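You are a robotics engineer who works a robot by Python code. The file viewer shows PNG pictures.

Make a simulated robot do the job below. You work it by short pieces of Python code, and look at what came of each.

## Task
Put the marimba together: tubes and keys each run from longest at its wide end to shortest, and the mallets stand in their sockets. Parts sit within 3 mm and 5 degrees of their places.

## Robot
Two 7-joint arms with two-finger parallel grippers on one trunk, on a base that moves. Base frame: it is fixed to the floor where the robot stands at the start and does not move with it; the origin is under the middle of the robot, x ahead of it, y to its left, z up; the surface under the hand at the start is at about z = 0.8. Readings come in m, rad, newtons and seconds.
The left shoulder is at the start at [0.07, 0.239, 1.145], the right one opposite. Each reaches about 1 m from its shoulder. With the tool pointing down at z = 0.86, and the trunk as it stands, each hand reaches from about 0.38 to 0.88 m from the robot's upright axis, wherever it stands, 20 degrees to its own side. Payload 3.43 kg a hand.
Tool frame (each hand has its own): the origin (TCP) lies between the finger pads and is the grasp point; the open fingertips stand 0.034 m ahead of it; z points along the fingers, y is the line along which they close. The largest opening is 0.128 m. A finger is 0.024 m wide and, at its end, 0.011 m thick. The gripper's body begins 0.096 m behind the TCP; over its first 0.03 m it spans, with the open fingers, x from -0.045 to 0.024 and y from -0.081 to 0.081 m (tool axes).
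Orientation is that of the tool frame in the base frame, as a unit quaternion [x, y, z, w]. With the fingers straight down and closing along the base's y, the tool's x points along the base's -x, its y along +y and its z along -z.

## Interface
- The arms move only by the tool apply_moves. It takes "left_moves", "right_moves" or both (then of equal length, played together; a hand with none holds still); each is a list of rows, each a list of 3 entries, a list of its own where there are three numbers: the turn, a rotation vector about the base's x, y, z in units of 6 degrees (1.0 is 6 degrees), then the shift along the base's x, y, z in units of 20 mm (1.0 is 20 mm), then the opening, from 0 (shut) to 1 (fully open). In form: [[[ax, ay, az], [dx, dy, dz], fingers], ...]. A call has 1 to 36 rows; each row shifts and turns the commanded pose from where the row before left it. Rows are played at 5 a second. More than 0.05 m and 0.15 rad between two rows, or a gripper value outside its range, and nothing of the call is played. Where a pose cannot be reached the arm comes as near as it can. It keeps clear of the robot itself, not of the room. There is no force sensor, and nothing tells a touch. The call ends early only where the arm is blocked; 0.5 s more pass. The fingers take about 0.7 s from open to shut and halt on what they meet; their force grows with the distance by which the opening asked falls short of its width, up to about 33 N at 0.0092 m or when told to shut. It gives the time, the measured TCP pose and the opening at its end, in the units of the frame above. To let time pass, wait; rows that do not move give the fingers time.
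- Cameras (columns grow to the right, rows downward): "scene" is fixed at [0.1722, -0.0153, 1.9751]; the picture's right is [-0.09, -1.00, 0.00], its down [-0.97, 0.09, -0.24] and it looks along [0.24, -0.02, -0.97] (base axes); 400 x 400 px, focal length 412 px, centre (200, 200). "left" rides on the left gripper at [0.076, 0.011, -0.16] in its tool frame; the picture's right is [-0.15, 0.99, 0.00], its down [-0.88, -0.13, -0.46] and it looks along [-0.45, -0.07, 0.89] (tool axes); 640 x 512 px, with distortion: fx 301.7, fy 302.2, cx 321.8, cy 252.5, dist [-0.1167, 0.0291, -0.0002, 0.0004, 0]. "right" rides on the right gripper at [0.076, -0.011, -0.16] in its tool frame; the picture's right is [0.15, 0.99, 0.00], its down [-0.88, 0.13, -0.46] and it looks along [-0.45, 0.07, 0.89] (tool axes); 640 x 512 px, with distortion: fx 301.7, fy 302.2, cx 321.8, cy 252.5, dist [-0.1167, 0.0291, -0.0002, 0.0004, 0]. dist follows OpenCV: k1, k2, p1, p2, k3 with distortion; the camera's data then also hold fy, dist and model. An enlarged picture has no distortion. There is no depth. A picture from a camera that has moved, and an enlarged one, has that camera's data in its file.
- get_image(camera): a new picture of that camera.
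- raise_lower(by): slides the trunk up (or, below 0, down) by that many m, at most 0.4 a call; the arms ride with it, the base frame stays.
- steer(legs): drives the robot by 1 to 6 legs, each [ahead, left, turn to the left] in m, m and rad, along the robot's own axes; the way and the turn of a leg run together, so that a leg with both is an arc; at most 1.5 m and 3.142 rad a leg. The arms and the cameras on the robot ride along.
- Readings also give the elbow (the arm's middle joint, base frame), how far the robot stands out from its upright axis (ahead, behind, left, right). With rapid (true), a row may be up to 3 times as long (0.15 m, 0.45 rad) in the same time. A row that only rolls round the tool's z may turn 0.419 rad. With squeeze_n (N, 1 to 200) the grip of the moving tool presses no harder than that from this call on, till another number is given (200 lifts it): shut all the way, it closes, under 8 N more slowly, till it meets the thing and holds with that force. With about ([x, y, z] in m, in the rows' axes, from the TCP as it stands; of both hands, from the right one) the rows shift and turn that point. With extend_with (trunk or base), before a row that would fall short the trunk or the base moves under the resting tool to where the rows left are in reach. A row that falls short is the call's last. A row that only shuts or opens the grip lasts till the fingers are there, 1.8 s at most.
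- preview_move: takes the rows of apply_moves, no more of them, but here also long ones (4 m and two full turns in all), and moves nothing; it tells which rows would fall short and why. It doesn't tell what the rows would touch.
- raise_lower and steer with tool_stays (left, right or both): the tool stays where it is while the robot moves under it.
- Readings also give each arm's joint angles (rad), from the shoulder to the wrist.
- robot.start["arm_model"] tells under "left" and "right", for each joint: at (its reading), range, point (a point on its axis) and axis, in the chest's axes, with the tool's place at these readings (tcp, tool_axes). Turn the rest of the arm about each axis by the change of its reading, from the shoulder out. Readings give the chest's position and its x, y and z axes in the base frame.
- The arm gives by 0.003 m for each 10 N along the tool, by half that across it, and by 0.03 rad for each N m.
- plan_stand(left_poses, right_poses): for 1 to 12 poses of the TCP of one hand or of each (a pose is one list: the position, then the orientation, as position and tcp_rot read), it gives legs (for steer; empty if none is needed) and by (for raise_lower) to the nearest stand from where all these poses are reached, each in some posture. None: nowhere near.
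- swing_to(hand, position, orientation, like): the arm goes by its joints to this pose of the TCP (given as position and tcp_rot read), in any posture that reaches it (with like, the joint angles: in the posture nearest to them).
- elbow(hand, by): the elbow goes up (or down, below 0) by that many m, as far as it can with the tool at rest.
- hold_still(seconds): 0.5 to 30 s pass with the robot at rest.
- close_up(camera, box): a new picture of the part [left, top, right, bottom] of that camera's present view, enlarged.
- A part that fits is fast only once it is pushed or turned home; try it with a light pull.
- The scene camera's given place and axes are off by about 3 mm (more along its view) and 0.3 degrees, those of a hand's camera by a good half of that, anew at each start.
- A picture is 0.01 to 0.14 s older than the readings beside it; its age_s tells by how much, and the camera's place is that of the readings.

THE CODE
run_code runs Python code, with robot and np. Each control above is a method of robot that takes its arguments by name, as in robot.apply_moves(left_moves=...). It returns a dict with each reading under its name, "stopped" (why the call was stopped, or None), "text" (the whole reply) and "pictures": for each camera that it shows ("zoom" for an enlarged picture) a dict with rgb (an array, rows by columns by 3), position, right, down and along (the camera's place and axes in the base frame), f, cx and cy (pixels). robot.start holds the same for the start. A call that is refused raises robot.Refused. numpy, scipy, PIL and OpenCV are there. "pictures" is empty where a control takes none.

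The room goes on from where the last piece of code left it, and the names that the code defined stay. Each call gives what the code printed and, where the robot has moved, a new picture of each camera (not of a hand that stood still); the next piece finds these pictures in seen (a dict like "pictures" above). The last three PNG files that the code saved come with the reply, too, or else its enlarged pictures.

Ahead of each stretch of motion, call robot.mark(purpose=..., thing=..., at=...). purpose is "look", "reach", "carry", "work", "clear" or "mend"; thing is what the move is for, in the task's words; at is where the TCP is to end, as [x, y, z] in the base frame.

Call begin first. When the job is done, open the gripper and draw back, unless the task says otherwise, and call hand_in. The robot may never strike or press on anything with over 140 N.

Request:
begin()

```text
The code runs in /workdir/runs/start0.
time_s: 0.0
left_position: [0.5631, 0.093, 1.1333]
left_tcp_rot: [0.0, 1.0, 0.001, -0.001]
left_grip_width: 0.1282
left_joint angles: [1.765, 0.422, -1.218, 1.7, -1.323, 1.967, -1.78]
left_elbow: [0.4602, 0.3871, 1.2345]
right_position: [0.4853, -0.3685, 1.1984]
right_tcp_rot: [0.0, 1.0, 0.002, -0.001]
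right_grip_width: 0.1278
right_joint angles: [-0.258, 2.379, 0.496, 1.845, 2.347, -1.47, 0.546]
right_elbow: [0.1774, -0.5246, 1.4466]
trunk travel left (down, up): [-0.625, 0.315]
robot x, y, heading: [0.003, 0.0021, -0.001]
stands out: [0.611, 0.299, 0.464, 0.614]
chest position: [0.0045, -0.0008, 1.1446]
chest axes: [[1.0, 0.0, -0.0037], [0.0, 1.0, 0.0009], [0.0037, -0.0009, 1.0]]
at 0 s; pictures: scene, right, left
```

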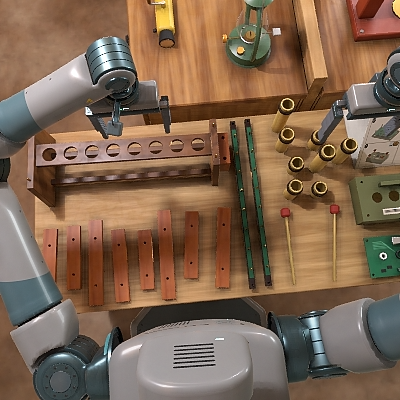

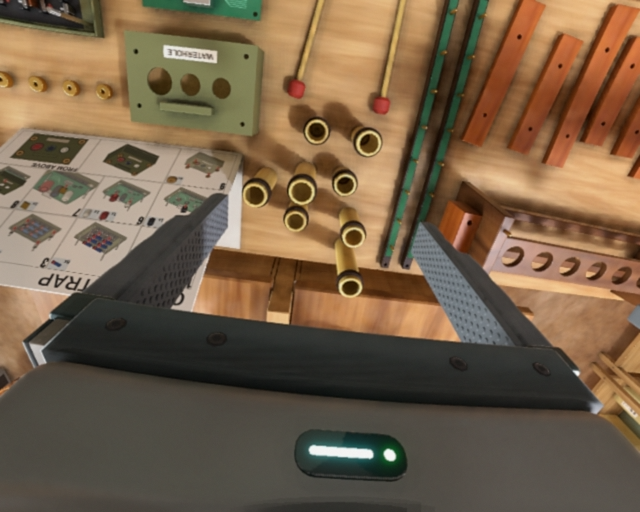

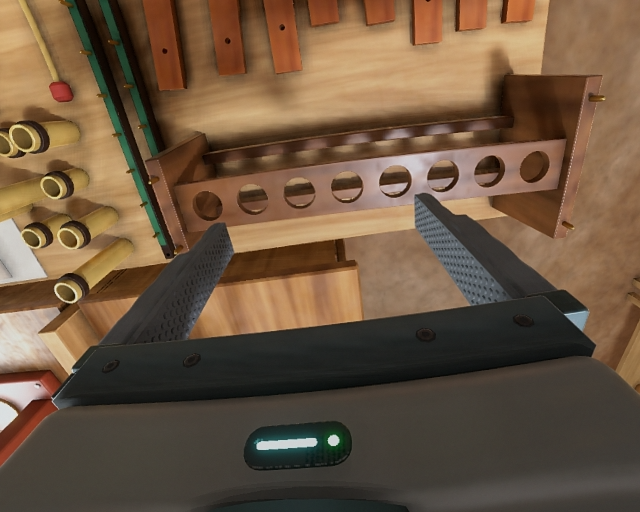

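```python
import json
from PIL import Image
s=robot.start
for k,v in s.items():
    if k!='pictures': print(k, v)
for c,p in s['pictures'].items():
    print(c,{k:(v if k!='rgb' else v.shape) for k,v in p.items()})
r=robot.close_up(camera='scene',box=[15,100,255,240])
print({k:(v if k!='rgb' else v.shape) for k,v in r['pictures']['zoom'].items()})
r=robot.close_up(camera='scene',box=[30,190,250,320])
r=robot.close_up(camera='scene',box=[200,85,400,305])
```

```text
stopped None
text time_s: 0.0
left_position: [0.5631, 0.093, 1.1333]
left_tcp_rot: [0.0, 1.0, 0.001, -0.001]
left_grip_width: 0.1282
left_joint angles: [1.765, 0.422, -1.218, 1.7, -1.323, 1.967, -1.78]
left_elbow: [0.4602, 0.3871, 1.2345]
right_position: [0.4853, -0.3685, 1.1984]
right_tcp_rot: [0.0, 1.0, 0.002, -0.001]
right_grip_width: 0.1278
right_joint angles: [-0.258, 2.379, 0.496, 1.845, 2.347, -1.47, 0.546]
right_elbow: [0.1774, -0.5246, 1.4466]
trunk travel left (down, up): [-0.625, 0.315]
robot x, y, heading: [0.003, 0.0021, -0.001]
stands out: [0.611, 0.299, 0.464, 0.614]
chest position: [0.0045, -0.0008, 1.1446]
chest axes: [[1.0, 0.0, -0.0037], [0.0, 1.0, 0.0009], [0.0037, -0.0009, 1.0]]
time_s 0.0
left_position [0.5631, 0.093, 1.1333]
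left_tcp_rot [0.0, 1.0, 0.001, -0.001]
left_grip_width 0.1282
left_joint angles [1.765, 0.422, -1.218, 1.7, -1.323, 1.967, -1.78]
left_elbow [0.4602, 0.3871, 1.2345]
right_position [0.4853, -0.3685, 1.1984]
right_tcp_rot [0.0, 1.0, 0.002, -0.001]
right_grip_width 0.1278
right_joint angles [-0.258, 2.379, 0.496, 1.845, 2.347, -1.47, 0.546]
right_elbow [0.1774, -0.5246, 1.4466]
trunk travel left (down, up) [-0.625, 0.315]
robot x, y, heading [0.003, 0.0021, -0.001]
stands out [0.611, 0.299, 0.464, 0.614]
chest position [0.0045, -0.0008, 1.1446]
chest axes [[1.0, 0.0, -0.0037], [0.0, 1.0, 0.0009], [0.0037, -0.0009, 1.0]]
arm_model {'left': {'at': [1.76488, 0.42167, -1.21789, 1.70065, -1.32366, 1.96768, -1.78093], 'range': [[-1.15192, 2.96706], [-0.40143, 2.56563], [-2.56563, 2.56563], [0.03491, 2.51327], [-2.86234, 2.86234], [-2.00713, 2.00713], [-3.00197, 3.00197]], 'point': [[0.0658, 0.1643, 0.0005], [0.0658, 0.2405, 0.0004], [0.1808, 0.2931, 0.0234], [0.4591, 0.3879, 0.0906], [0.5099, 0.3004, 0.14], [0.5534, 0.094, 0.2289], [0.5538, 0.094, 0.1739]], 'axis': [[0.0, -1.0, 0.0009], [-0.1965, 0.0009, 0.9805], [-0.8946, -0.4094, -0.179], [0.3231, -0.3161, -0.892], [-0.1902, 0.9016, -0.3884], [0.9779, 0.2089, 0.006], [-0.0063, 0.0008, 1.0]], 'slides': [False, False, False, False, False, False, False], 'tcp': [0.5549, 0.0939, -0.0071], 'tool_axes': [[-1.0, -0.0004, -0.0063], [-0.0004, 1.0, -0.0008], [0.0063, -0.0008, -1.0]]}, 'right': {'at': [-0.25813, 2.37906, 0.49532, 1.84411, 2.34764, -1.46922, 0.54611], 'range': [[-1.15192, 2.96706], [-0.40143, 2.56563], [-2.56563, 2.56563], [0.03491, 2.51327], [-2.86234, 2.86234], [-2.00713, 2.00713], [-3.00197, 3.00197]], 'point': [[0.0658, -0.1623, 0.0007], [0.0658, -0.2384, 0.0008], [0.0892, -0.3271, 0.0908], [0.1742, -0.5229, 0.304], [0.2798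, -0.4858, 0.3165], [0.4744, -0.3674, 0.2944], [0.4748, -0.3675, 0.2394]], 'axis': [[0.0, -1.0, 0.0009], [-0.9678, 0.0002, 0.2517], [0.182, -0.6902, 0.7004], [-0.3071, 0.6368, 0.7073], [0.8504, 0.5173, -0.0965], [0.52, -0.8542, 0.0036], [0.0061, -0.0005, -1.0]], 'slides': [False, False, False, False, False, False, False], 'tcp': [0.4759, -0.3675, 0.0584], 'tool_axes': [[-1.0, -0.0007, -0.0061], [-0.0007, 1.0, -0.0005], [0.0061, -0.0005, -1.0]]}}
scene {'position': array([ 0.1722, -0.0153,  1.9751]), 'right': array([-0.0934, -0.9956,  0.    ]), 'down': array([-0.9666,  0.0907, -0.2397]), 'along': array([ 0.2387, -0.0224, -0.9708]), 'f': 411.6, 'cx': 200.0, 'cy': 200.0, 'age_s': 0.13, 'rgb': (400, 400, 3)}
right {'position': array([ 0.4081, -0.3812,  1.3589]), 'right': array([-1.495e-01,  9.887e-01, -5.000e-04]), 'down': array([0.88  , 0.1333, 0.456 ]), 'along': array([ 0.451 ,  0.0677, -0.89  ]), 'f': 301.7, 'cx': 321.8, 'cy': 252.5, 'fy': 302.2, 'dist': array([-0.1167,  0.0291, -0.0002,  0.0004,  0.    ]), 'model': 'radial', 'age_s': 0.115, 'rgb': (512, 640, 3)}
left {'position': array([0.4863, 0.1026, 1.2933]), 'right': array([1.459e-01, 9.893e-01, 1.000e-04]), 'down': array([ 0.8816, -0.1301,  0.4539]), 'along': array([ 0.449 , -0.0661, -0.8911]), 'f': 301.7, 'cx': 321.8, 'cy': 252.5, 'fy': 302.2, 'dist': array([-0.1167,  0.0291, -0.0002,  0.0004,  0.    ]), 'model': 'radial', 'age_s': 0.134, 'rgb': (512, 640, 3)}
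{'position': array([ 0.1722, -0.0153,  1.9751]), 'right': array([-0.0934, -0.9956,  0.    ]), 'down': array([-0.9666,  0.0907, -0.2397]), 'along': array([ 0.2387, -0.0224, -0.9708]), 'f': 686.1, 'cx': 308.3, 'cy': 250.0, 'age_s': 0.13, 'rgb': (400, 400, 3)}
at 0 s; pictures: 002_zoom.png, 003_zoom.png, 004_zoom.png
```

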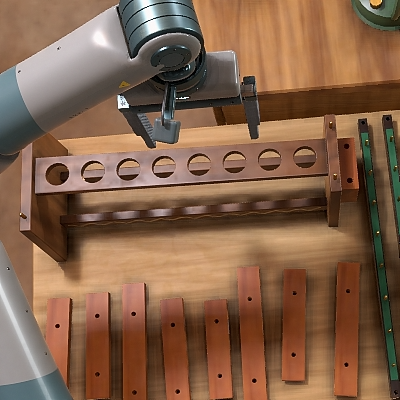

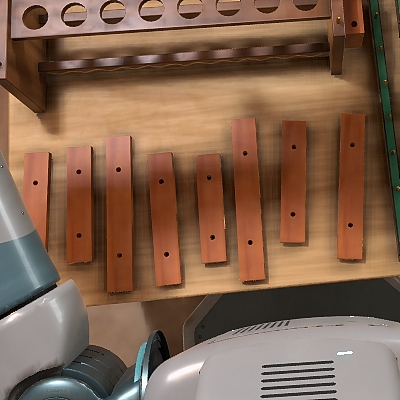

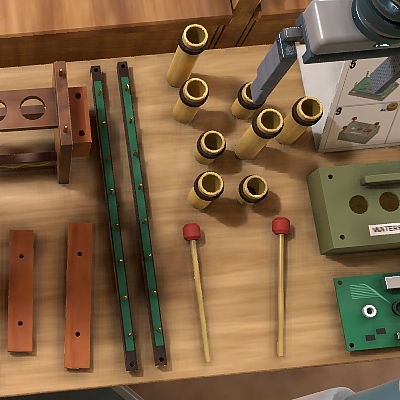

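```python
import cv2, os
def zoom(cam,box):
    return robot.close_up(camera=cam,box=[int(b) for b in box])['pictures']['zoom']
def mosaic(x0,y0,x1,y1,step=64,S=6):
    W=(x1-x0)*S;H=(y1-y0)*S
    out=np.zeros((H,W,3),np.uint8)
    for y in range(y0,y1,step):
        for x in range(x0,x1,step):
            xx=min(x,400-step);yy=min(y,400-step)
            z=zoom('scene',[xx,yy,xx+step,yy+step])
            sc=z['f']/411.6
            # zoom px u' = cx' + sc*(u-200); out px = (u-x0)*S
            a=S/sc
            M=np.array([[a,0,(200-z['cx']/sc-x0)*S],[0,a,(200-z['cy']/sc-y0)*S]])
            M[:,2]+= (a-1)*0.5
            w=cv2.warpAffine(z['rgb'],M,(W,H),flags=cv2.INTER_CUBIC,borderMode=cv2.BORDER_REPLICATE)
            m=np.zeros((H,W),bool)
            m[max(0,(yy-y0)*S):(yy+step-y0)*S,max(0,(xx-x0)*S):(xx+step-x0)*S]=True
            out[m]=w[m]
    P=dict(z); P['rgb']=out;P['f']=411.6*S;P['cx']=(200-x0)*S;P['cy']=(200-y0)*S
    return P
M0=mosaic(0,80,384,336)
im=M0['rgb']; print(im.shape)
Image.fromarray(im).save('M0.png')
Image.fromarray(im[100:900,100:1500]).save('a.png')
Image.fromarray(im[700:1450,150:1500]).save('b.png')
Image.fromarray(im[50:1350,1200:2250]).save('c.png')
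```

```text
(1536, 2304, 3)
at 0 s; pictures: a.png, b.png, c.png
```

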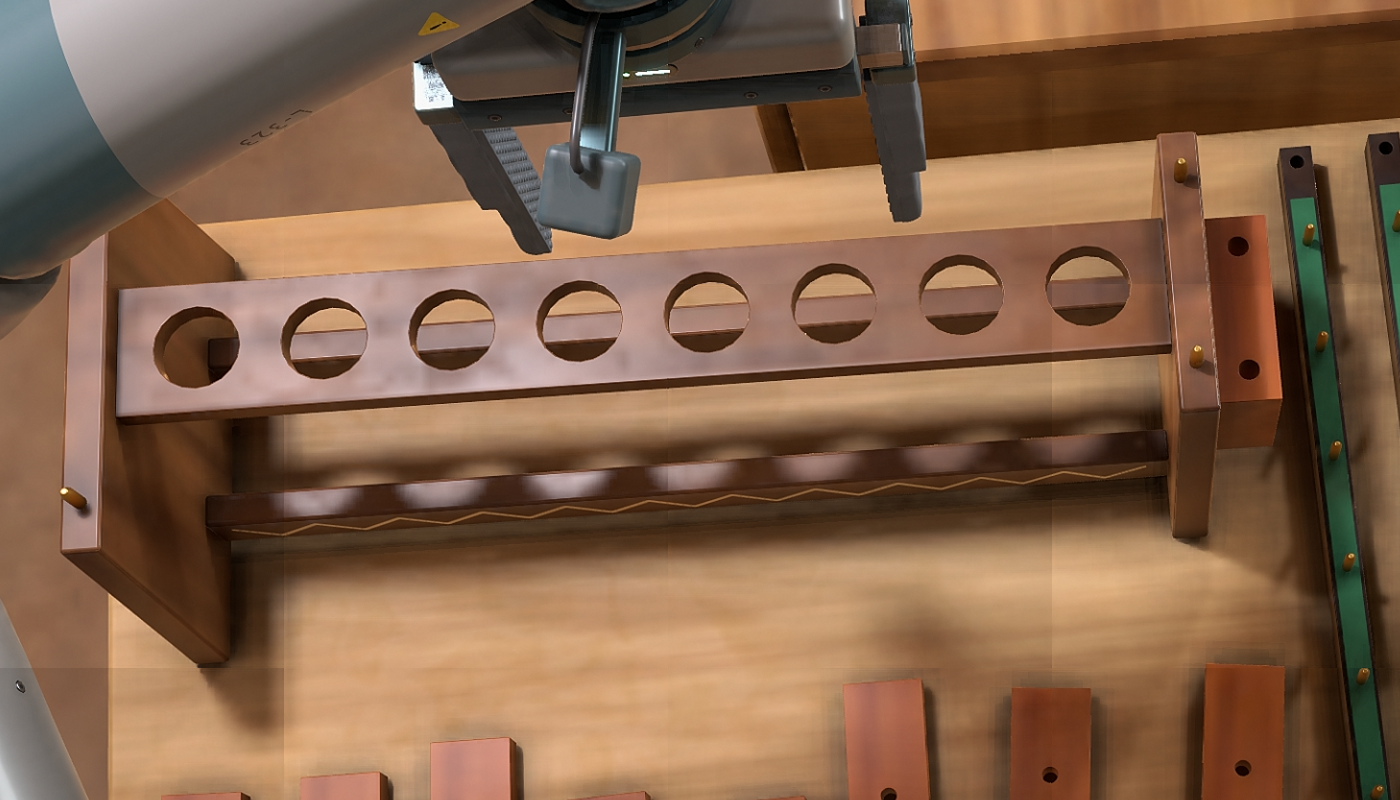

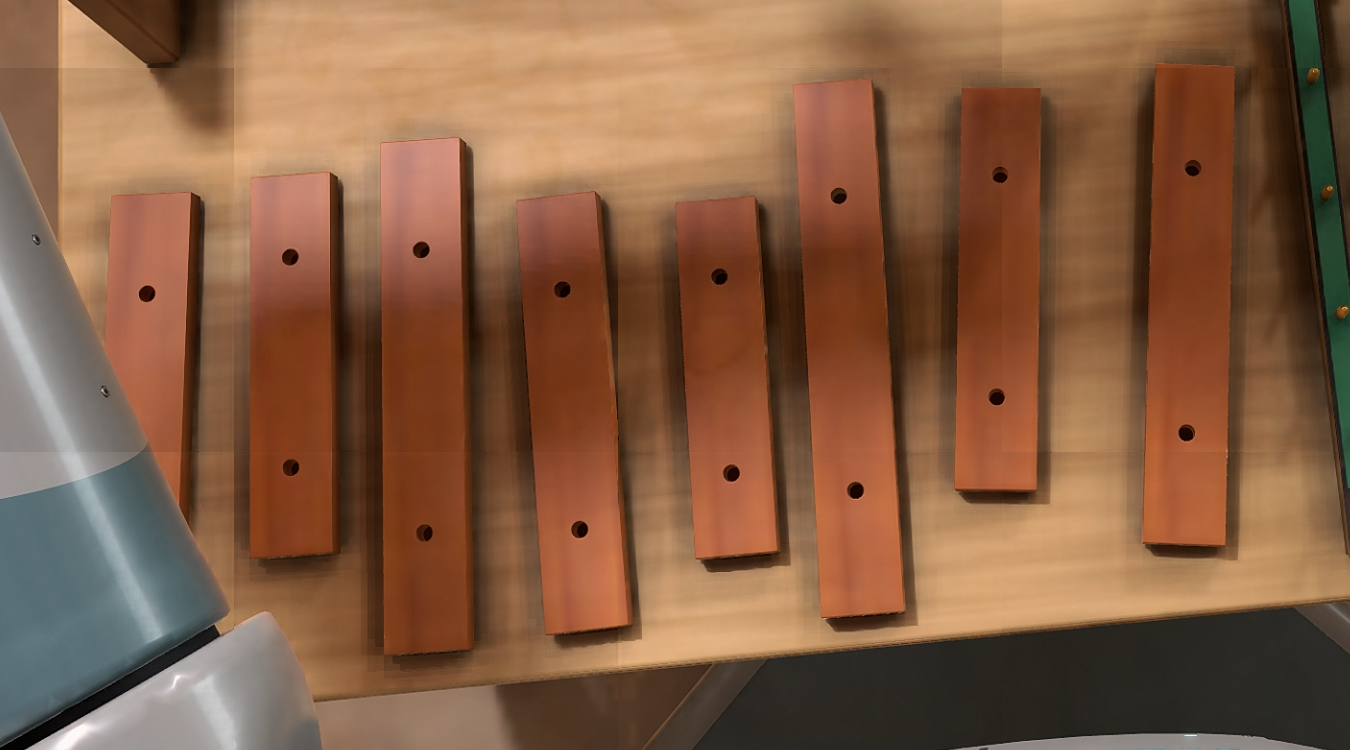

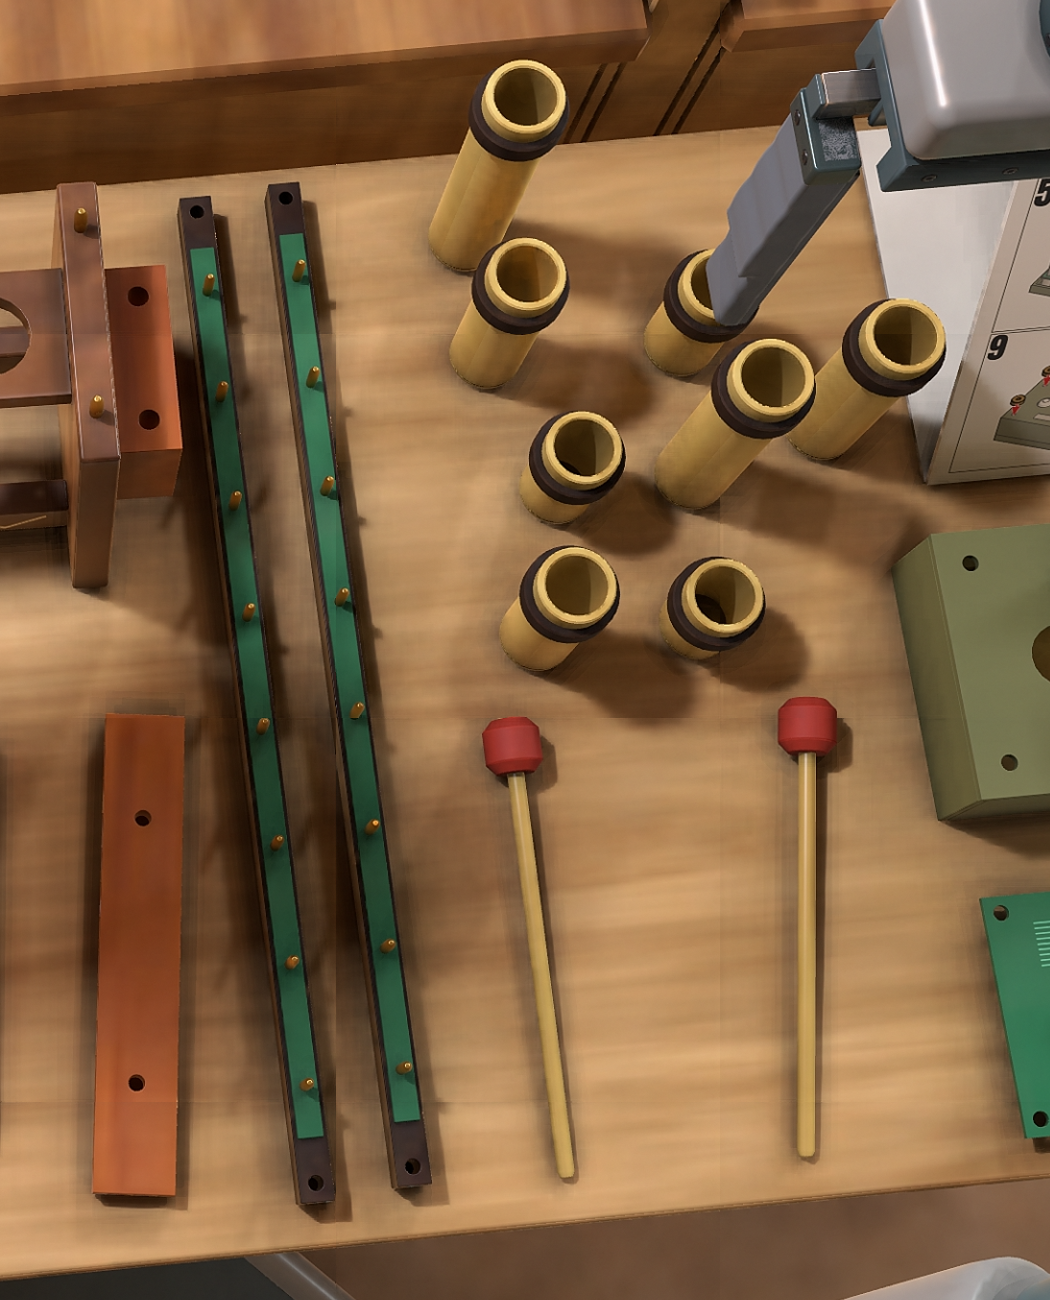

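```python
z=zoom('left',[100,40,260,168])
print({k:(v if k!='rgb' else v.shape) for k,v in z.items()})
z2=zoom('right',[230,90,390,218])
print({k:(v if k!='rgb' else v.shape) for k,v in z2.items()})
z3=zoom('left',[0,0,640,512])
print({k:(v if k!='rgb' else v.shape) for k,v in z3.items()})
```

```text
{'position': array([0.4863, 0.1026, 1.2933]), 'right': array([1.459e-01, 9.893e-01, 1.000e-04]), 'down': array([ 0.8816, -0.1301,  0.4539]), 'along': array([ 0.449 , -0.0661, -0.8911]), 'f': 1025.4, 'cx': 846.6, 'cy': 802.6, 'age_s': 0.134, 'rgb': (512, 640, 3)}
{'position': array([ 0.4081, -0.3812,  1.3589]), 'right': array([-1.495e-01,  9.887e-01, -5.000e-04]), 'down': array([0.88  , 0.1333, 0.456 ]), 'along': array([ 0.451 ,  0.0677, -0.89  ]), 'f': 1143.5, 'cx': 367.6, 'cy': 642.8, 'age_s': 0.115, 'rgb': (512, 640, 3)}
{'position': array([0.4863, 0.1026, 1.2933]), 'right': array([1.459e-01, 9.893e-01, 1.000e-04]), 'down': array([ 0.8816, -0.1301,  0.4539]), 'along': array([ 0.449 , -0.0661, -0.8911]), 'f': 267.4, 'cx': 322.2, 'cy': 252.3, 'age_s': 0.134, 'rgb': (512, 640, 3)}
at 0 s; pictures: 029_zoom.png, 030_zoom.png, 031_zoom.png
```

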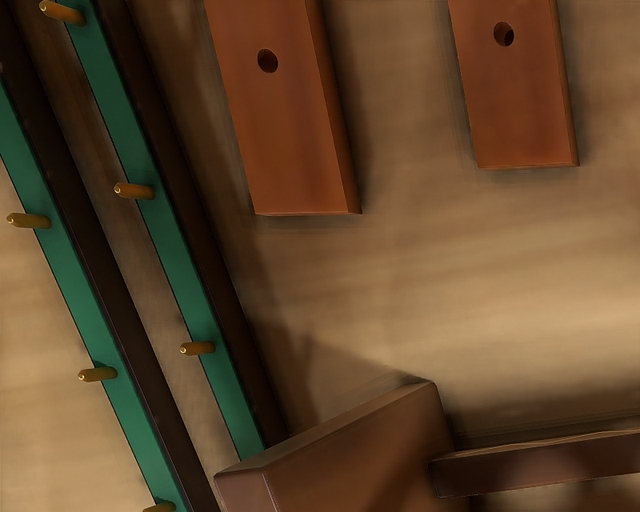

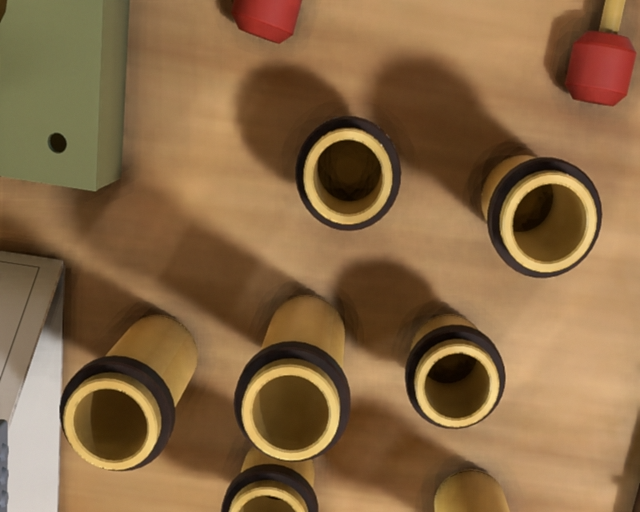

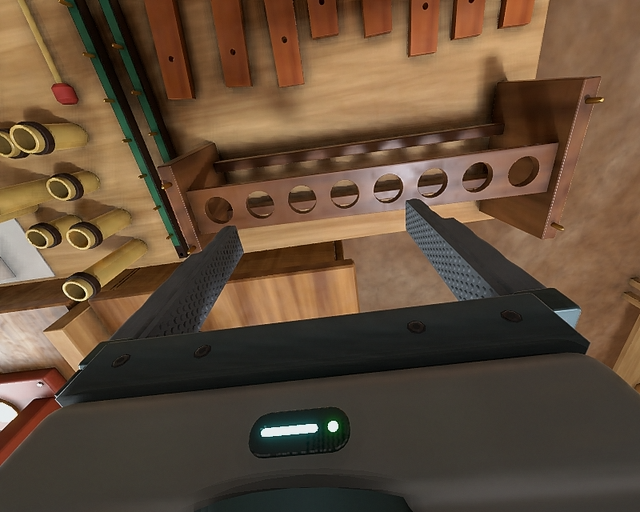

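```python
def hmosaic(cam,box,S=4,bw=120,bh=96):
    # undistorted mosaic of a hand camera; box in raw pixels
    x0,y0,x1,y1=box
    tiles=[]
    nx=max(1,int(np.ceil((x1-x0-bw)/(bw*0.8)))+1); ny=max(1,int(np.ceil((y1-y0-bh)/(bh*0.8)))+1)
    for y in np.linspace(y0,max(y0,y1-bh),ny):
        for x in np.linspace(x0,max(x0,x1-bw),nx):
            tiles.append(zoom(cam,[x,y,x+bw,y+bh]))
    F=301.7*S
    lo=np.array([min(-t['cx']/t['f'] for t in tiles),min(-t['cy']/t['f'] for t in tiles)])
    hi=np.array([max((640-t['cx'])/t['f'] for t in tiles),max((512-t['cy'])/t['f'] for t in tiles)])
    W,H=((hi-lo)*F).astype(int)
    cx,cy=-lo*F
    out=np.zeros((H,W,3),np.uint8); best=np.zeros((H,W),np.float32)
    yy,xx=np.mgrid[0:512,0:640]
    wt=np.minimum(np.minimum(xx+1,640-xx),np.minimum(yy+1,512-yy)).astype(np.float32)
    for t in tiles:
        a=F/t['f']
        M=np.array([[a,0,cx-a*t['cx']+(a-1)*.5],[0,a,cy-a*t['cy']+(a-1)*.5]])
        w=cv2.warpAffine(t['rgb'],M,(W,H),flags=cv2.INTER_CUBIC,borderMode=cv2.BORDER_REPLICATE)
        ww=cv2.warpAffine(wt,M,(W,H))
        m=ww>best
        out[m]=w[m];best[m]=ww[m]
    P=dict(tiles[0]);P.update(rgb=out,f=F,cx=cx,cy=cy)
    return P
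L0=hmosaic('left',[0,0,640,320]); R0=hmosaic('right',[200,0,640,320])
print(L0['rgb'].shape,R0['rgb'].shape)
def save(P,name,box=None,sc=1):
    im=P['rgb']
    if box is not None: im=im[box[1]:box[3],box[0]:box[2]]
    if sc!=1: im=cv2.resize(im,None,fx=sc,fy=sc,interpolation=cv2.INTER_CUBIC if sc>1 else cv2.INTER_AREA)
    Image.fromarray(im).save(name)
save(L0,'a.png',[0,0,1400,1400]);save(L0,'b.png',[1400,0,3000,1400]);save(R0,'c.png',[0,0,1500,1400])
```

```text
(1469, 2897, 3) (1464, 1999, 3)
at 0 s; pictures: a.png, b.png, c.png
```

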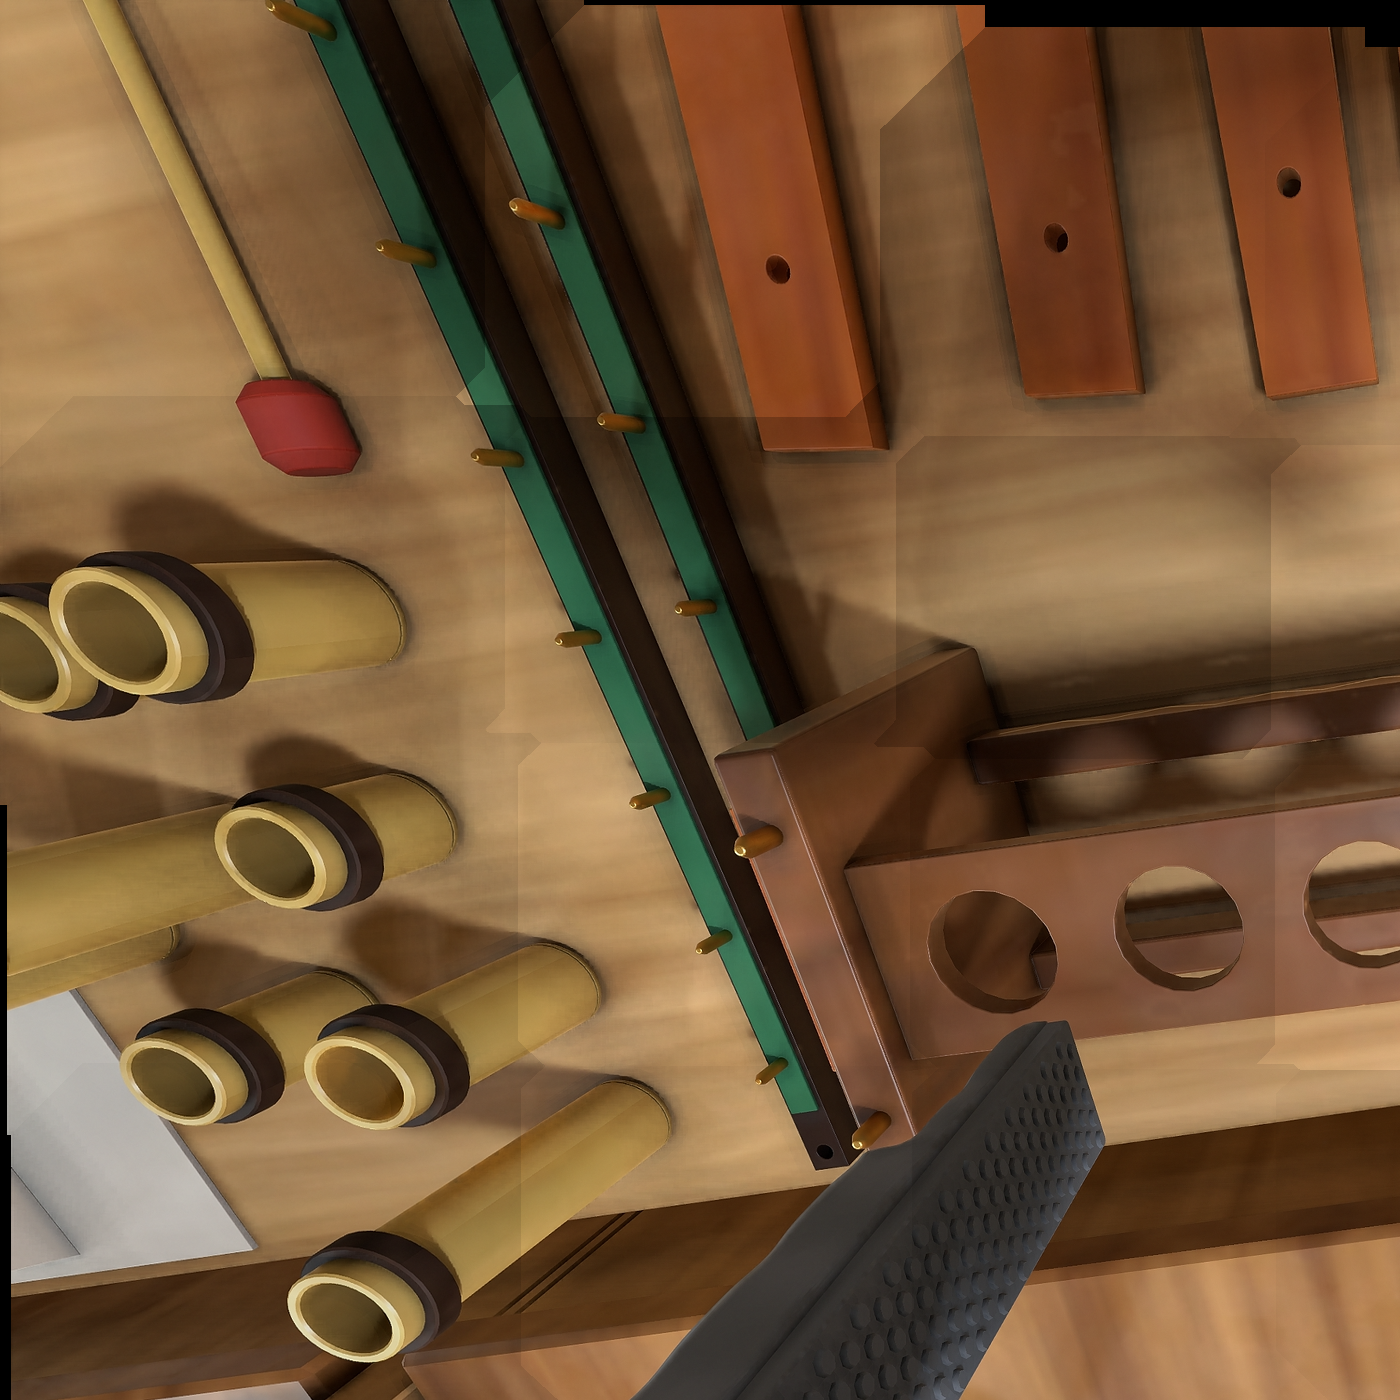

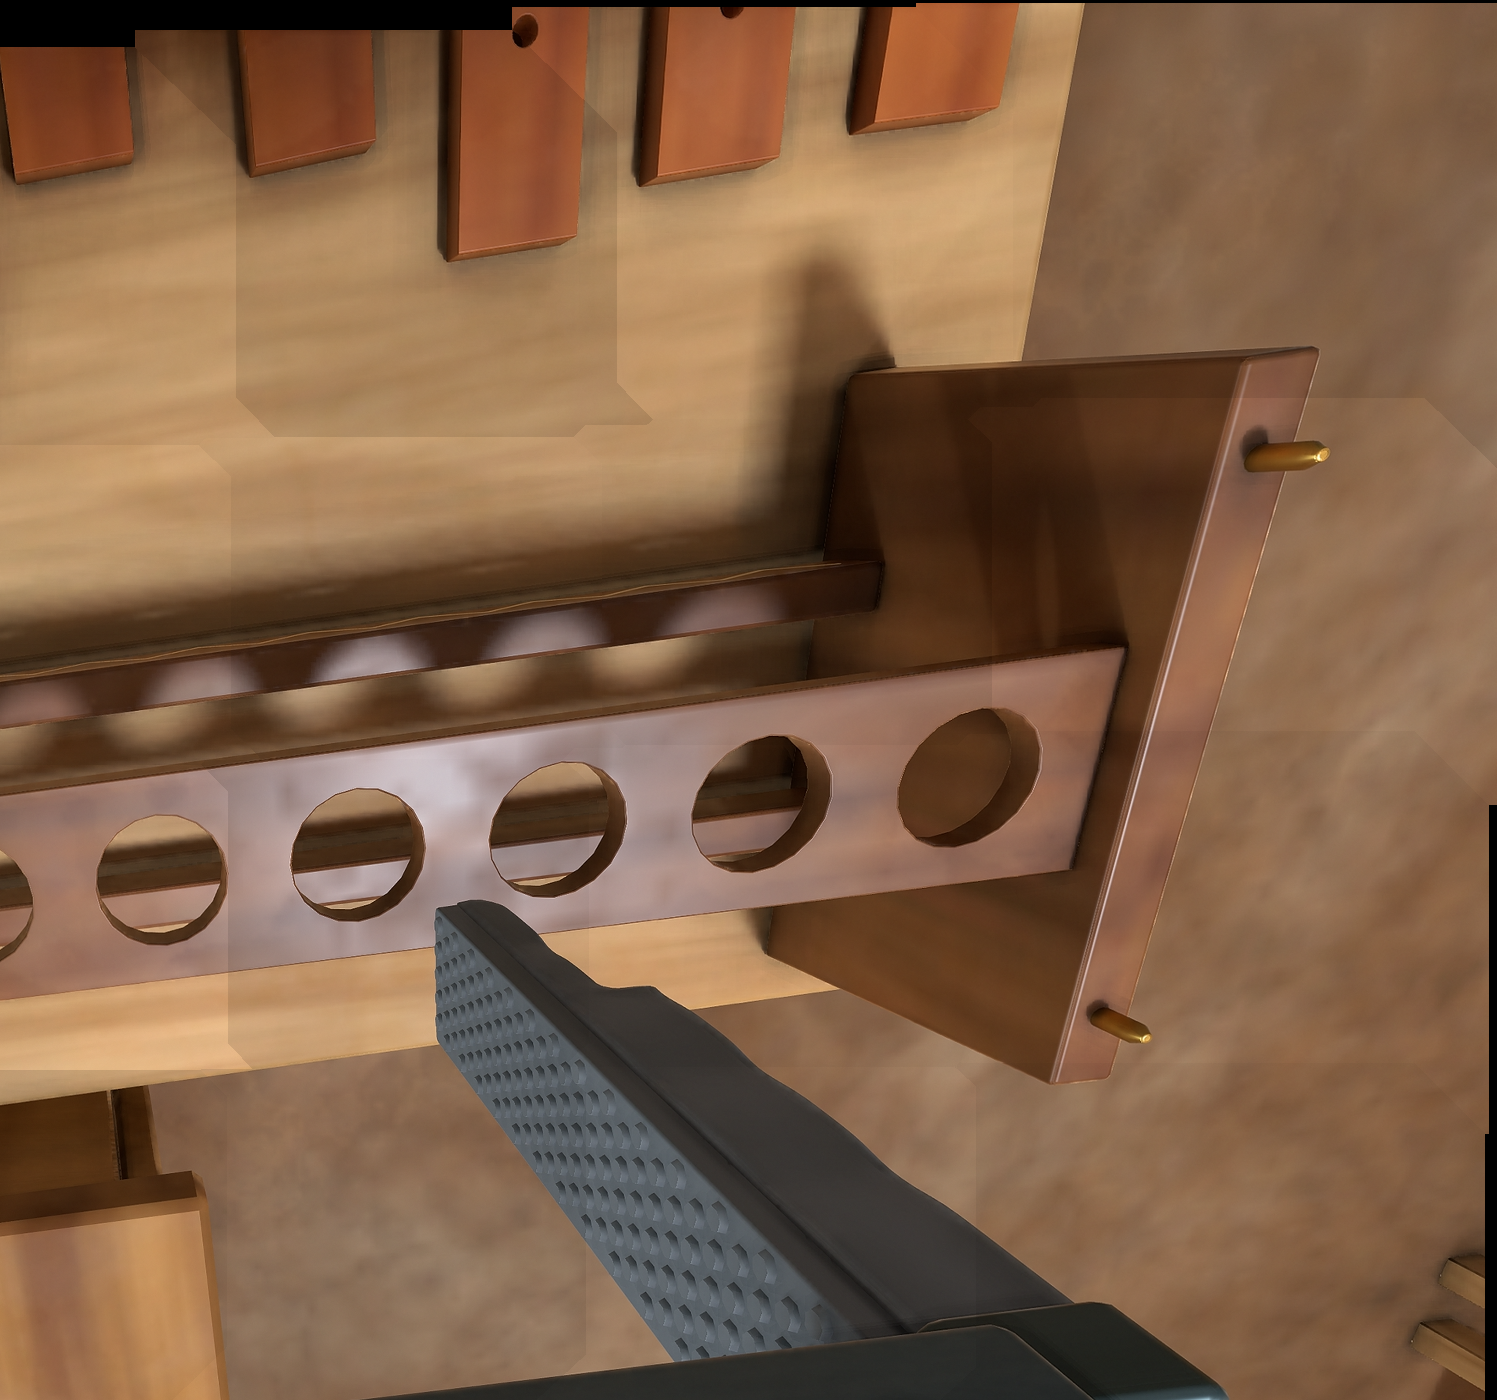

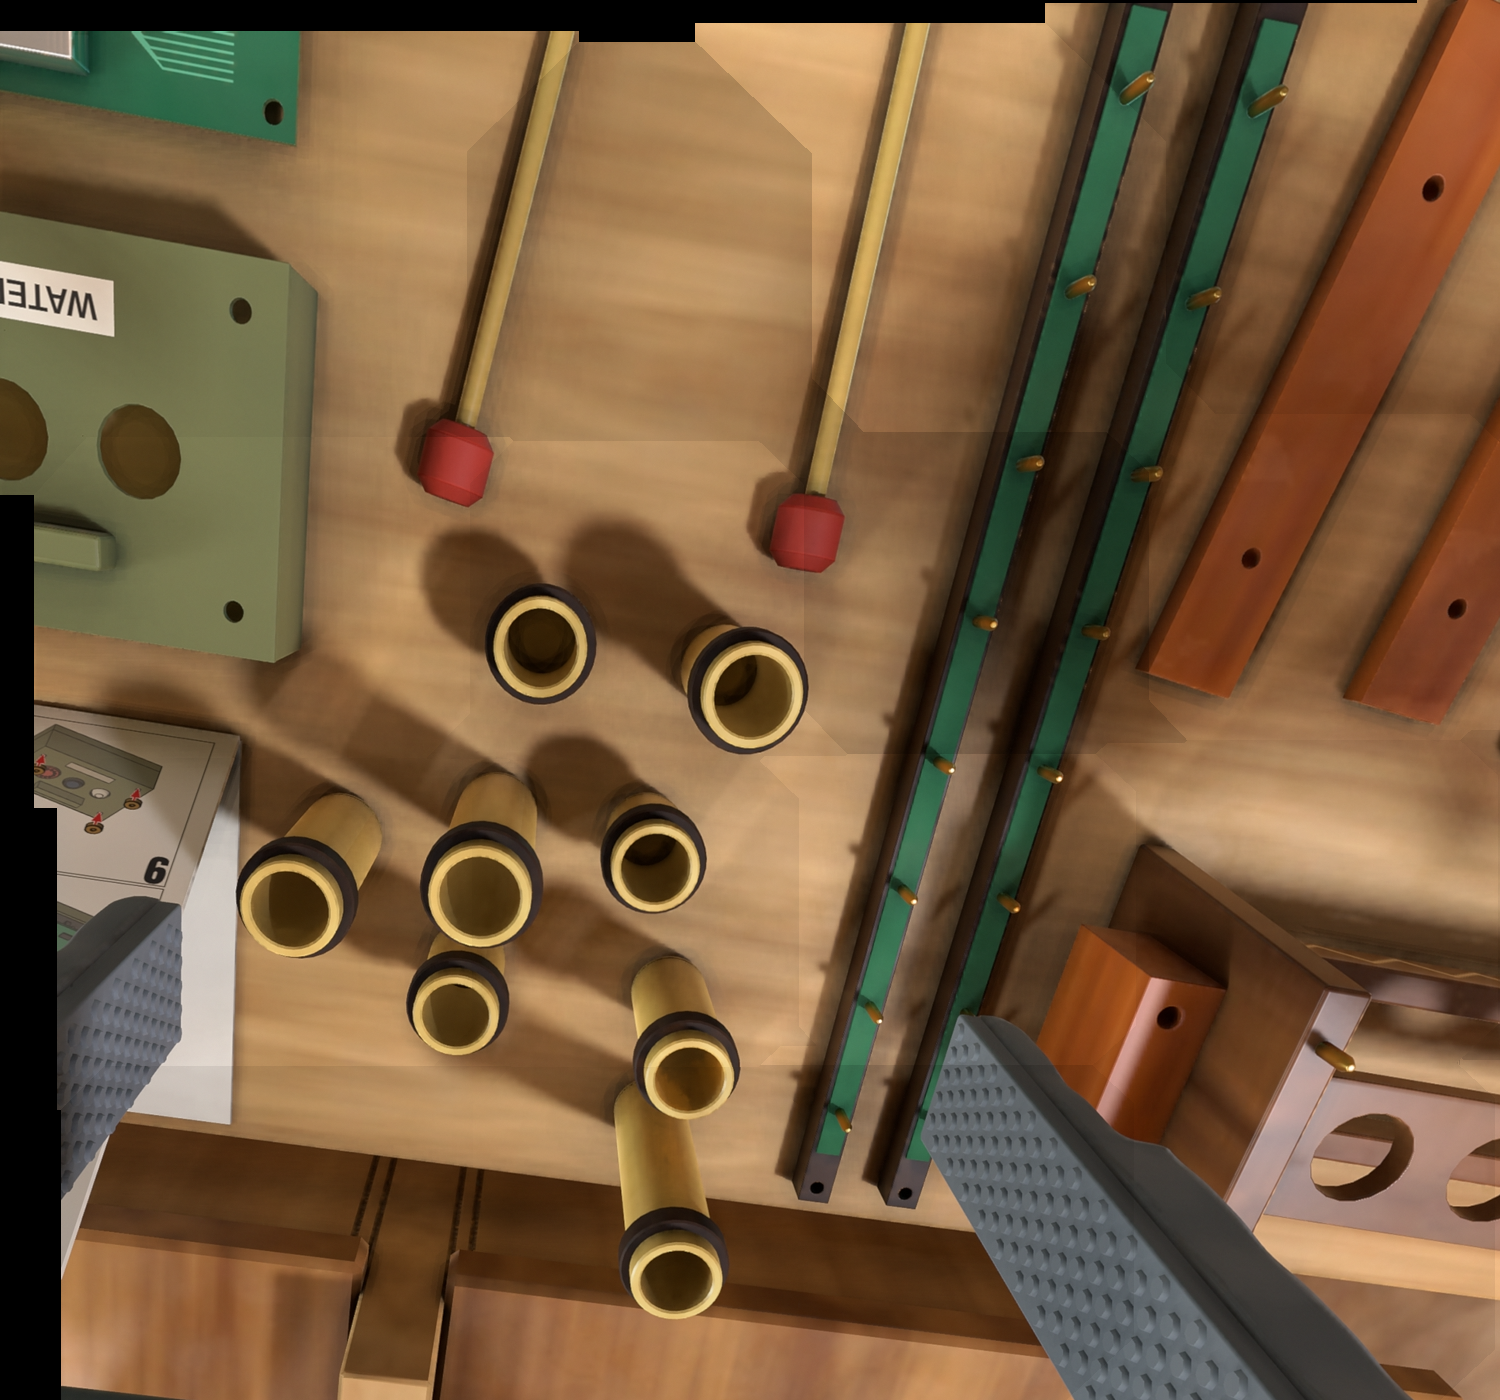

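```python
from scipy.optimize import least_squares
from scipy.spatial.transform import Rotation as Rot
from scipy.ndimage import map_coordinates, gaussian_filter
np.set_printoptions(precision=4,suppress=True,linewidth=160)
def ray(P,u,v):
    d=np.array(P['along'])+np.array(P['right'])*(u-P['cx'])/P['f']+np.array(P['down'])*(v-P['cy'])/P['f']
    return np.array(P['position']),d/np.linalg.norm(d)
def proj(P,X):
    d=np.asarray(X)-P['position']
    z=d@P['along']
    return np.stack([P['cx']+P['f']*(d@P['right'])/z,P['cy']+P['f']*(d@P['down'])/z],-1)
def onz(P,u,v,z):
    o,d=ray(P,u,v); return o+d*(z-o[2])/d[2]
def tri(obs):
    A=np.zeros((3,3));b=np.zeros(3);rs=[]
    for P,u,v in obs:
        o,d=ray(P,u,v);Q=np.eye(3)-np.outer(d,d);A+=Q;b+=Q@o;rs.append((o,Q))
    X=np.linalg.solve(A,b)
    return X,np.array([np.linalg.norm(Q@(X-o)) for o,Q in rs])*1000
sa=lambda u,v:(M0,u+100,v+100); sb=lambda u,v:(M0,u+150,v+700); sc_=lambda u,v:(M0,u+1200,v+50)
la=lambda u,v:(L0,u,v); lb=lambda u,v:(L0,u+1400,v); rc=lambda u,v:(R0,u,v)
F={
'Ta':[sc_(524,98),rc(676,1274),la(348,1317)],
'Tb':[sc_(525,276),rc(689,1075),la(361,1081)],
'Tc':[rc(457,1011),la(175,1080)],
'Td':[sc_(901,337),rc(291,906)],
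'Te':[sc_(773,378),rc(480,893)],
'Tf':[sc_(584,447),rc(655,865),la(270,857)],
'Tg':[sc_(577,585),rc(752,694),la(114,631)],
'Th':[sc_(725,594),rc(540,646)],
'H1':[sa(197,347),lb(970,777)],
'H2':[sa(324,338),lb(762,803)],
'H3':[sa(452,329),lb(558,829)],
'H4':[sa(579,321),lb(358,854)],
'H5':[sa(707,312),lb(162,879)],
'H7':[sa(961,294),la(1179,928),],
'H8':[sa(1088,285),la(992,951),rc(1362,1157)],
'PWn':[sa(65,491),lb(1322,454)],
'PNn':[sa(1197,349),la(741,849),rc(1350,1064)],
'PNf':[sa(1182,162),la(858,1144)],
'Sn':[sa(1249,369),rc(1169,1017)],
'K8f':[sb(1192,168),la(778,269),rc(1250,558)],
'K8n':[sb(1186,433),rc(1433,188)],
'K7f':[sb(1000,175),la(1056,238),rc(1457,608)],
'K6f':[sb(839,196),la(1289,182)],
'K3f':[sb(421,250),lb(525,31)],
'R2f':[sc_(285,198),la(825,1152),rc(817,1187)],
'R1f':[sc_(197,211),rc(905,1193)],
'R2p1':[sc_(301,263),la(759,1080),rc(848,1128)],
'R2p4':[sc_(345,592),la(559,641),rc(950,769)],
'R2p6':[sc_(375,823),la(381,247),rc(1039,463)],
'R2p8':[sc_(408,1067),rc(1149,77)],
'R1p8':[sc_(310,1083),rc(1283,93)],
}
for k,o in F.items():
    X,e=tri(o);print(k,X,e.round(1))
```

```text
Ta [ 0.6628 -0.2974  0.9612] [0.1 1.  1.1]
Tb [ 0.5992 -0.2997  0.9095] [0.8 0.3 0.9]
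Tc [ 0.5971 -0.3974  0.8818] [0.7 0.7]
Td [ 0.5477 -0.461   0.9237] [0.2 0.2]
Te [ 0.5264 -0.3922  0.9448] [0.3 0.3]
Tf [ 0.5263 -0.3251  0.8703] [0.4 0.5 0.9]
Tg [ 0.4533 -0.3049  0.8964] [0.8 0.4 1.1]
Th [ 0.4516 -0.3831  0.8587] [0.1 0.1]
H1 [0.5854 0.3458 0.9462] [0.5 0.5]
H2 [0.585  0.2904 0.9441] [0.8 0.8]
H3 [0.5841 0.2337 0.9437] [0.9 0.9]
H4 [0.5813 0.1762 0.9481] [1.2 1.2]
H5 [0.5766 0.1188 0.9591] [0.7 0.7]
H7 [0.5756 0.0081 0.9563] [0.3 0.3]
H8 [ 0.5753 -0.0482  0.9538] [0.4 0.3 0.2]
PWn [0.5141 0.3912 0.9757] [0.6 0.6]
PNn [ 0.5314 -0.091   0.9814] [0.5 1.  0.7]
PNf [ 0.6176 -0.0928  0.9819] [0.6 0.6]
Sn [ 0.5443 -0.1182  0.9128] [0.2 0.2]
K8f [ 0.3795 -0.1037  0.8166] [1.4 1.3 0.2]
K8n [ 0.255  -0.0864  0.8144] [0.3 0.3]
K7f [ 0.3845 -0.0122  0.8167] [1.3 1.4 0.2]
K6f [0.3814 0.0647 0.815 ] [1.3 1.3]
K3f [0.3738 0.2639 0.8123] [1.3 1.3]
R2f [ 0.6864 -0.2078  0.824 ] [0.6 0.4 0.2]
R1f [ 0.6829 -0.1628  0.8243] [0.2 0.2]
R2p1 [ 0.642  -0.2079  0.8448] [0.6 0.5 0.1]
R2p4 [ 0.4743 -0.2087  0.8442] [1.3 1.2 0.2]
R2p6 [ 0.3624 -0.2087  0.8441] [1.4 1.4 0.3]
R2p8 [ 0.2489 -0.2085  0.8416] [0.5 0.5]
R1p8 [ 0.2461 -0.1631  0.842 ] [0.8 0.8]
at 0 s; pictures: none, as the robot has not moved
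```

```python
def gray(P,mode='lum'):
    key='_g'+mode
    if key not in P:
        a=P['rgb'].astype(np.float32)
        P[key]=gaussian_filter(a,(0.8,0.8,0))
    return P[key]
def circ(P,C,r,band=0.002,sign=0,n=120,normal=(0,0,1),arc=None,iters=3,fixr=False,tol=None):
    # fit a circle (plane through C with given normal) to edges; sign=+1: brighter outside
    G=gray(P);C=np.array(C,float);nrm=np.array(normal,float);nrm/=np.linalg.norm(nrm)
    e1=np.cross([0,1,0],nrm) if abs(nrm[1])<.9 else np.cross(nrm,[0,0,1]);e1/=np.linalg.norm(e1);e2=np.cross(nrm,e1)
    th=np.linspace(0,2*np.pi,n,endpoint=False) if arc is None else np.radians(np.linspace(arc[0],arc[1],n))
    U=np.cos(th)[:,None]*e1+np.sin(th)[:,None]*e2
    pxm=np.linalg.norm(C-P['position'])/P['f']
    for it in range(iters):
        rr=np.linspace(r-band,r+band,61)
        uv=proj(P,C+U[:,None,:]*rr[None,:,None])-0.5
        V=np.stack([map_coordinates(G[...,c],[uv[...,1],uv[...,0]],order=1,mode='nearest') for c in range(3)],-1)
        D=np.gradient(V,axis=1)
        s=np.linalg.norm(D,axis=-1) if sign==0 else sign*D.sum(-1)
        s=gaussian_filter(s,(0,1.5))
        i=s.argmax(1);ri=rr[i];w=s.max(1)
        ok=(i>0)&(i<60)&(w>0.15*np.percentile(w,80))
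        pts=np.stack([np.cos(th)*ri,np.sin(th)*ri],1)[ok]
        fs=tol or 0.5*pxm
        f=least_squares(lambda p:np.linalg.norm(pts-p[:2],axis=1)-(r if fixr else p[2]),[0,0,r],loss='cauchy',f_scale=fs,x_scale=1e-3)
        C=C+f.x[0]*e1+f.x[1]*e2
        if not fixr:r=f.x[2]
        inl=(np.abs(f.fun)<2*fs).sum()/n
        band=max(band*0.6,2.5*pxm)
    return C,r,inl
def show(P,items,name,pad=30,sc=2,cols=4,size=None):
    # items: (C,r) circles or (u,v); tiles with overlay
    T=[]
    for it in items:
        PP=P
        if isinstance(it[0],dict):PP=it[0];it=it[1:]
        C,r=it[0],it[1]
        th=np.linspace(0,2*np.pi,24,endpoint=False)
        uv=proj(PP,np.array(C)+r*np.stack([np.cos(th),np.sin(th),0*th],1));c=proj(PP,C)
        h=size or (np.abs(uv-c).max()+pad)
        s=160/h
        M=np.array([[s,0,160-s*(c[0]-.5)],[0,s,160-s*(c[1]-.5)]])
        t=cv2.warpAffine(PP['rgb'],M,(320,320),flags=cv2.INTER_CUBIC)
        for p in list(uv)+[c]:
            q=(p-c)*s+160;cv2.circle(t,(int(round(q[0])),int(round(q[1]))),1,(0,255,255),-1)
        T.append(t)
    while len(T)%cols:T.append(np.zeros((320,320,3),np.uint8))
    Image.fromarray(np.vstack([np.hstack(T[i:i+cols]) for i in range(0,len(T),cols)])).save(name)
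M0['id']='M0';L0['id']='L0';R0['id']='R0'
OBS={}
items=[]
for k in ['Ta','Tb','Tc','Td','Te','Tf','Tg','Th']:
    X,_=tri(F[k]);OBS[k]=[]
    for P,u,v in F[k]:
        C=onz(P,u,v,X[2])
        C,r,inl=circ(P,C,0.0137,0.0016,sign=1)
        print(k,P['id'],C,round(r*1000,2),round(inl,2));items.append((P,C,r))
        OBS[k].append((P,*proj(P,C)))
    print('   ',tri(OBS[k]))
show(None,items,'a.png',cols=5)
```

```text
Ta M0 [ 0.6632 -0.2981  0.9612] 14.19 0.99
Ta R0 [ 0.665  -0.2966  0.9612] 14.17 1.0
Ta L0 [ 0.6647 -0.2991  0.9612] 14.11 0.94
    (array([ 0.6634, -0.2973,  0.9629]), array([0.9821, 0.5143, 0.5168]))
Tb M0 [ 0.5994 -0.3004  0.9095] 14.18 0.97
Tb R0 [ 0.6009 -0.2993  0.9095] 14.16 0.94
Tb L0 [ 0.6012 -0.3013  0.9095] 14.15 0.88
    (array([ 0.6   , -0.2998,  0.9108]), array([1.07  , 0.4095, 0.7145]))
Tc R0 [ 0.5985 -0.3977  0.8818] 14.13 1.0
Tc L0 [ 0.5989 -0.3991  0.8818] 14.11 0.91
    (array([ 0.5983, -0.3977,  0.8829]), array([0.2332, 0.2332]))
Td M0 [ 0.5479 -0.463   0.9237] 14.32 0.94
Td R0 [ 0.5494 -0.4613  0.9237] 14.34 0.85
    (array([ 0.5463, -0.4601,  0.9306]), array([0.7755, 0.7755]))
Te M0 [ 0.5266 -0.3924  0.9448] 14.19 0.95
Te R0 [ 0.5281 -0.392   0.9448] 14.11 0.98
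    (array([ 0.5271, -0.3921,  0.9456]), array([0.711, 0.711]))
Tf M0 [ 0.5256 -0.3249  0.8703] 14.2 0.93
Tf R0 [ 0.5271 -0.3244  0.8703] 14.11 0.94
Tf L0 [ 0.5278 -0.3255  0.8703] 14.13 0.94
    (array([ 0.5268, -0.3248,  0.8706]), array([1.1907, 0.3745, 0.9621]))
Tg M0 [ 0.4523 -0.3044  0.8964] 14.24 0.88
Tg R0 [ 0.4538 -0.3041  0.8964] 14.11 0.79
Tg L0 [ 0.4548 -0.3052  0.8964] 14.11 0.97
    (array([ 0.4537, -0.3045,  0.8965]), array([1.2515, 0.332 , 1.1981]))
Th M0 [ 0.4509 -0.3831  0.8587] 14.2 0.98
Th R0 [ 0.4525 -0.3828  0.8587] 14.12 0.82
    (array([ 0.4519, -0.3831,  0.8576]), array([0.7843, 0.7843]))
at 0 s; pictures: a.png
```

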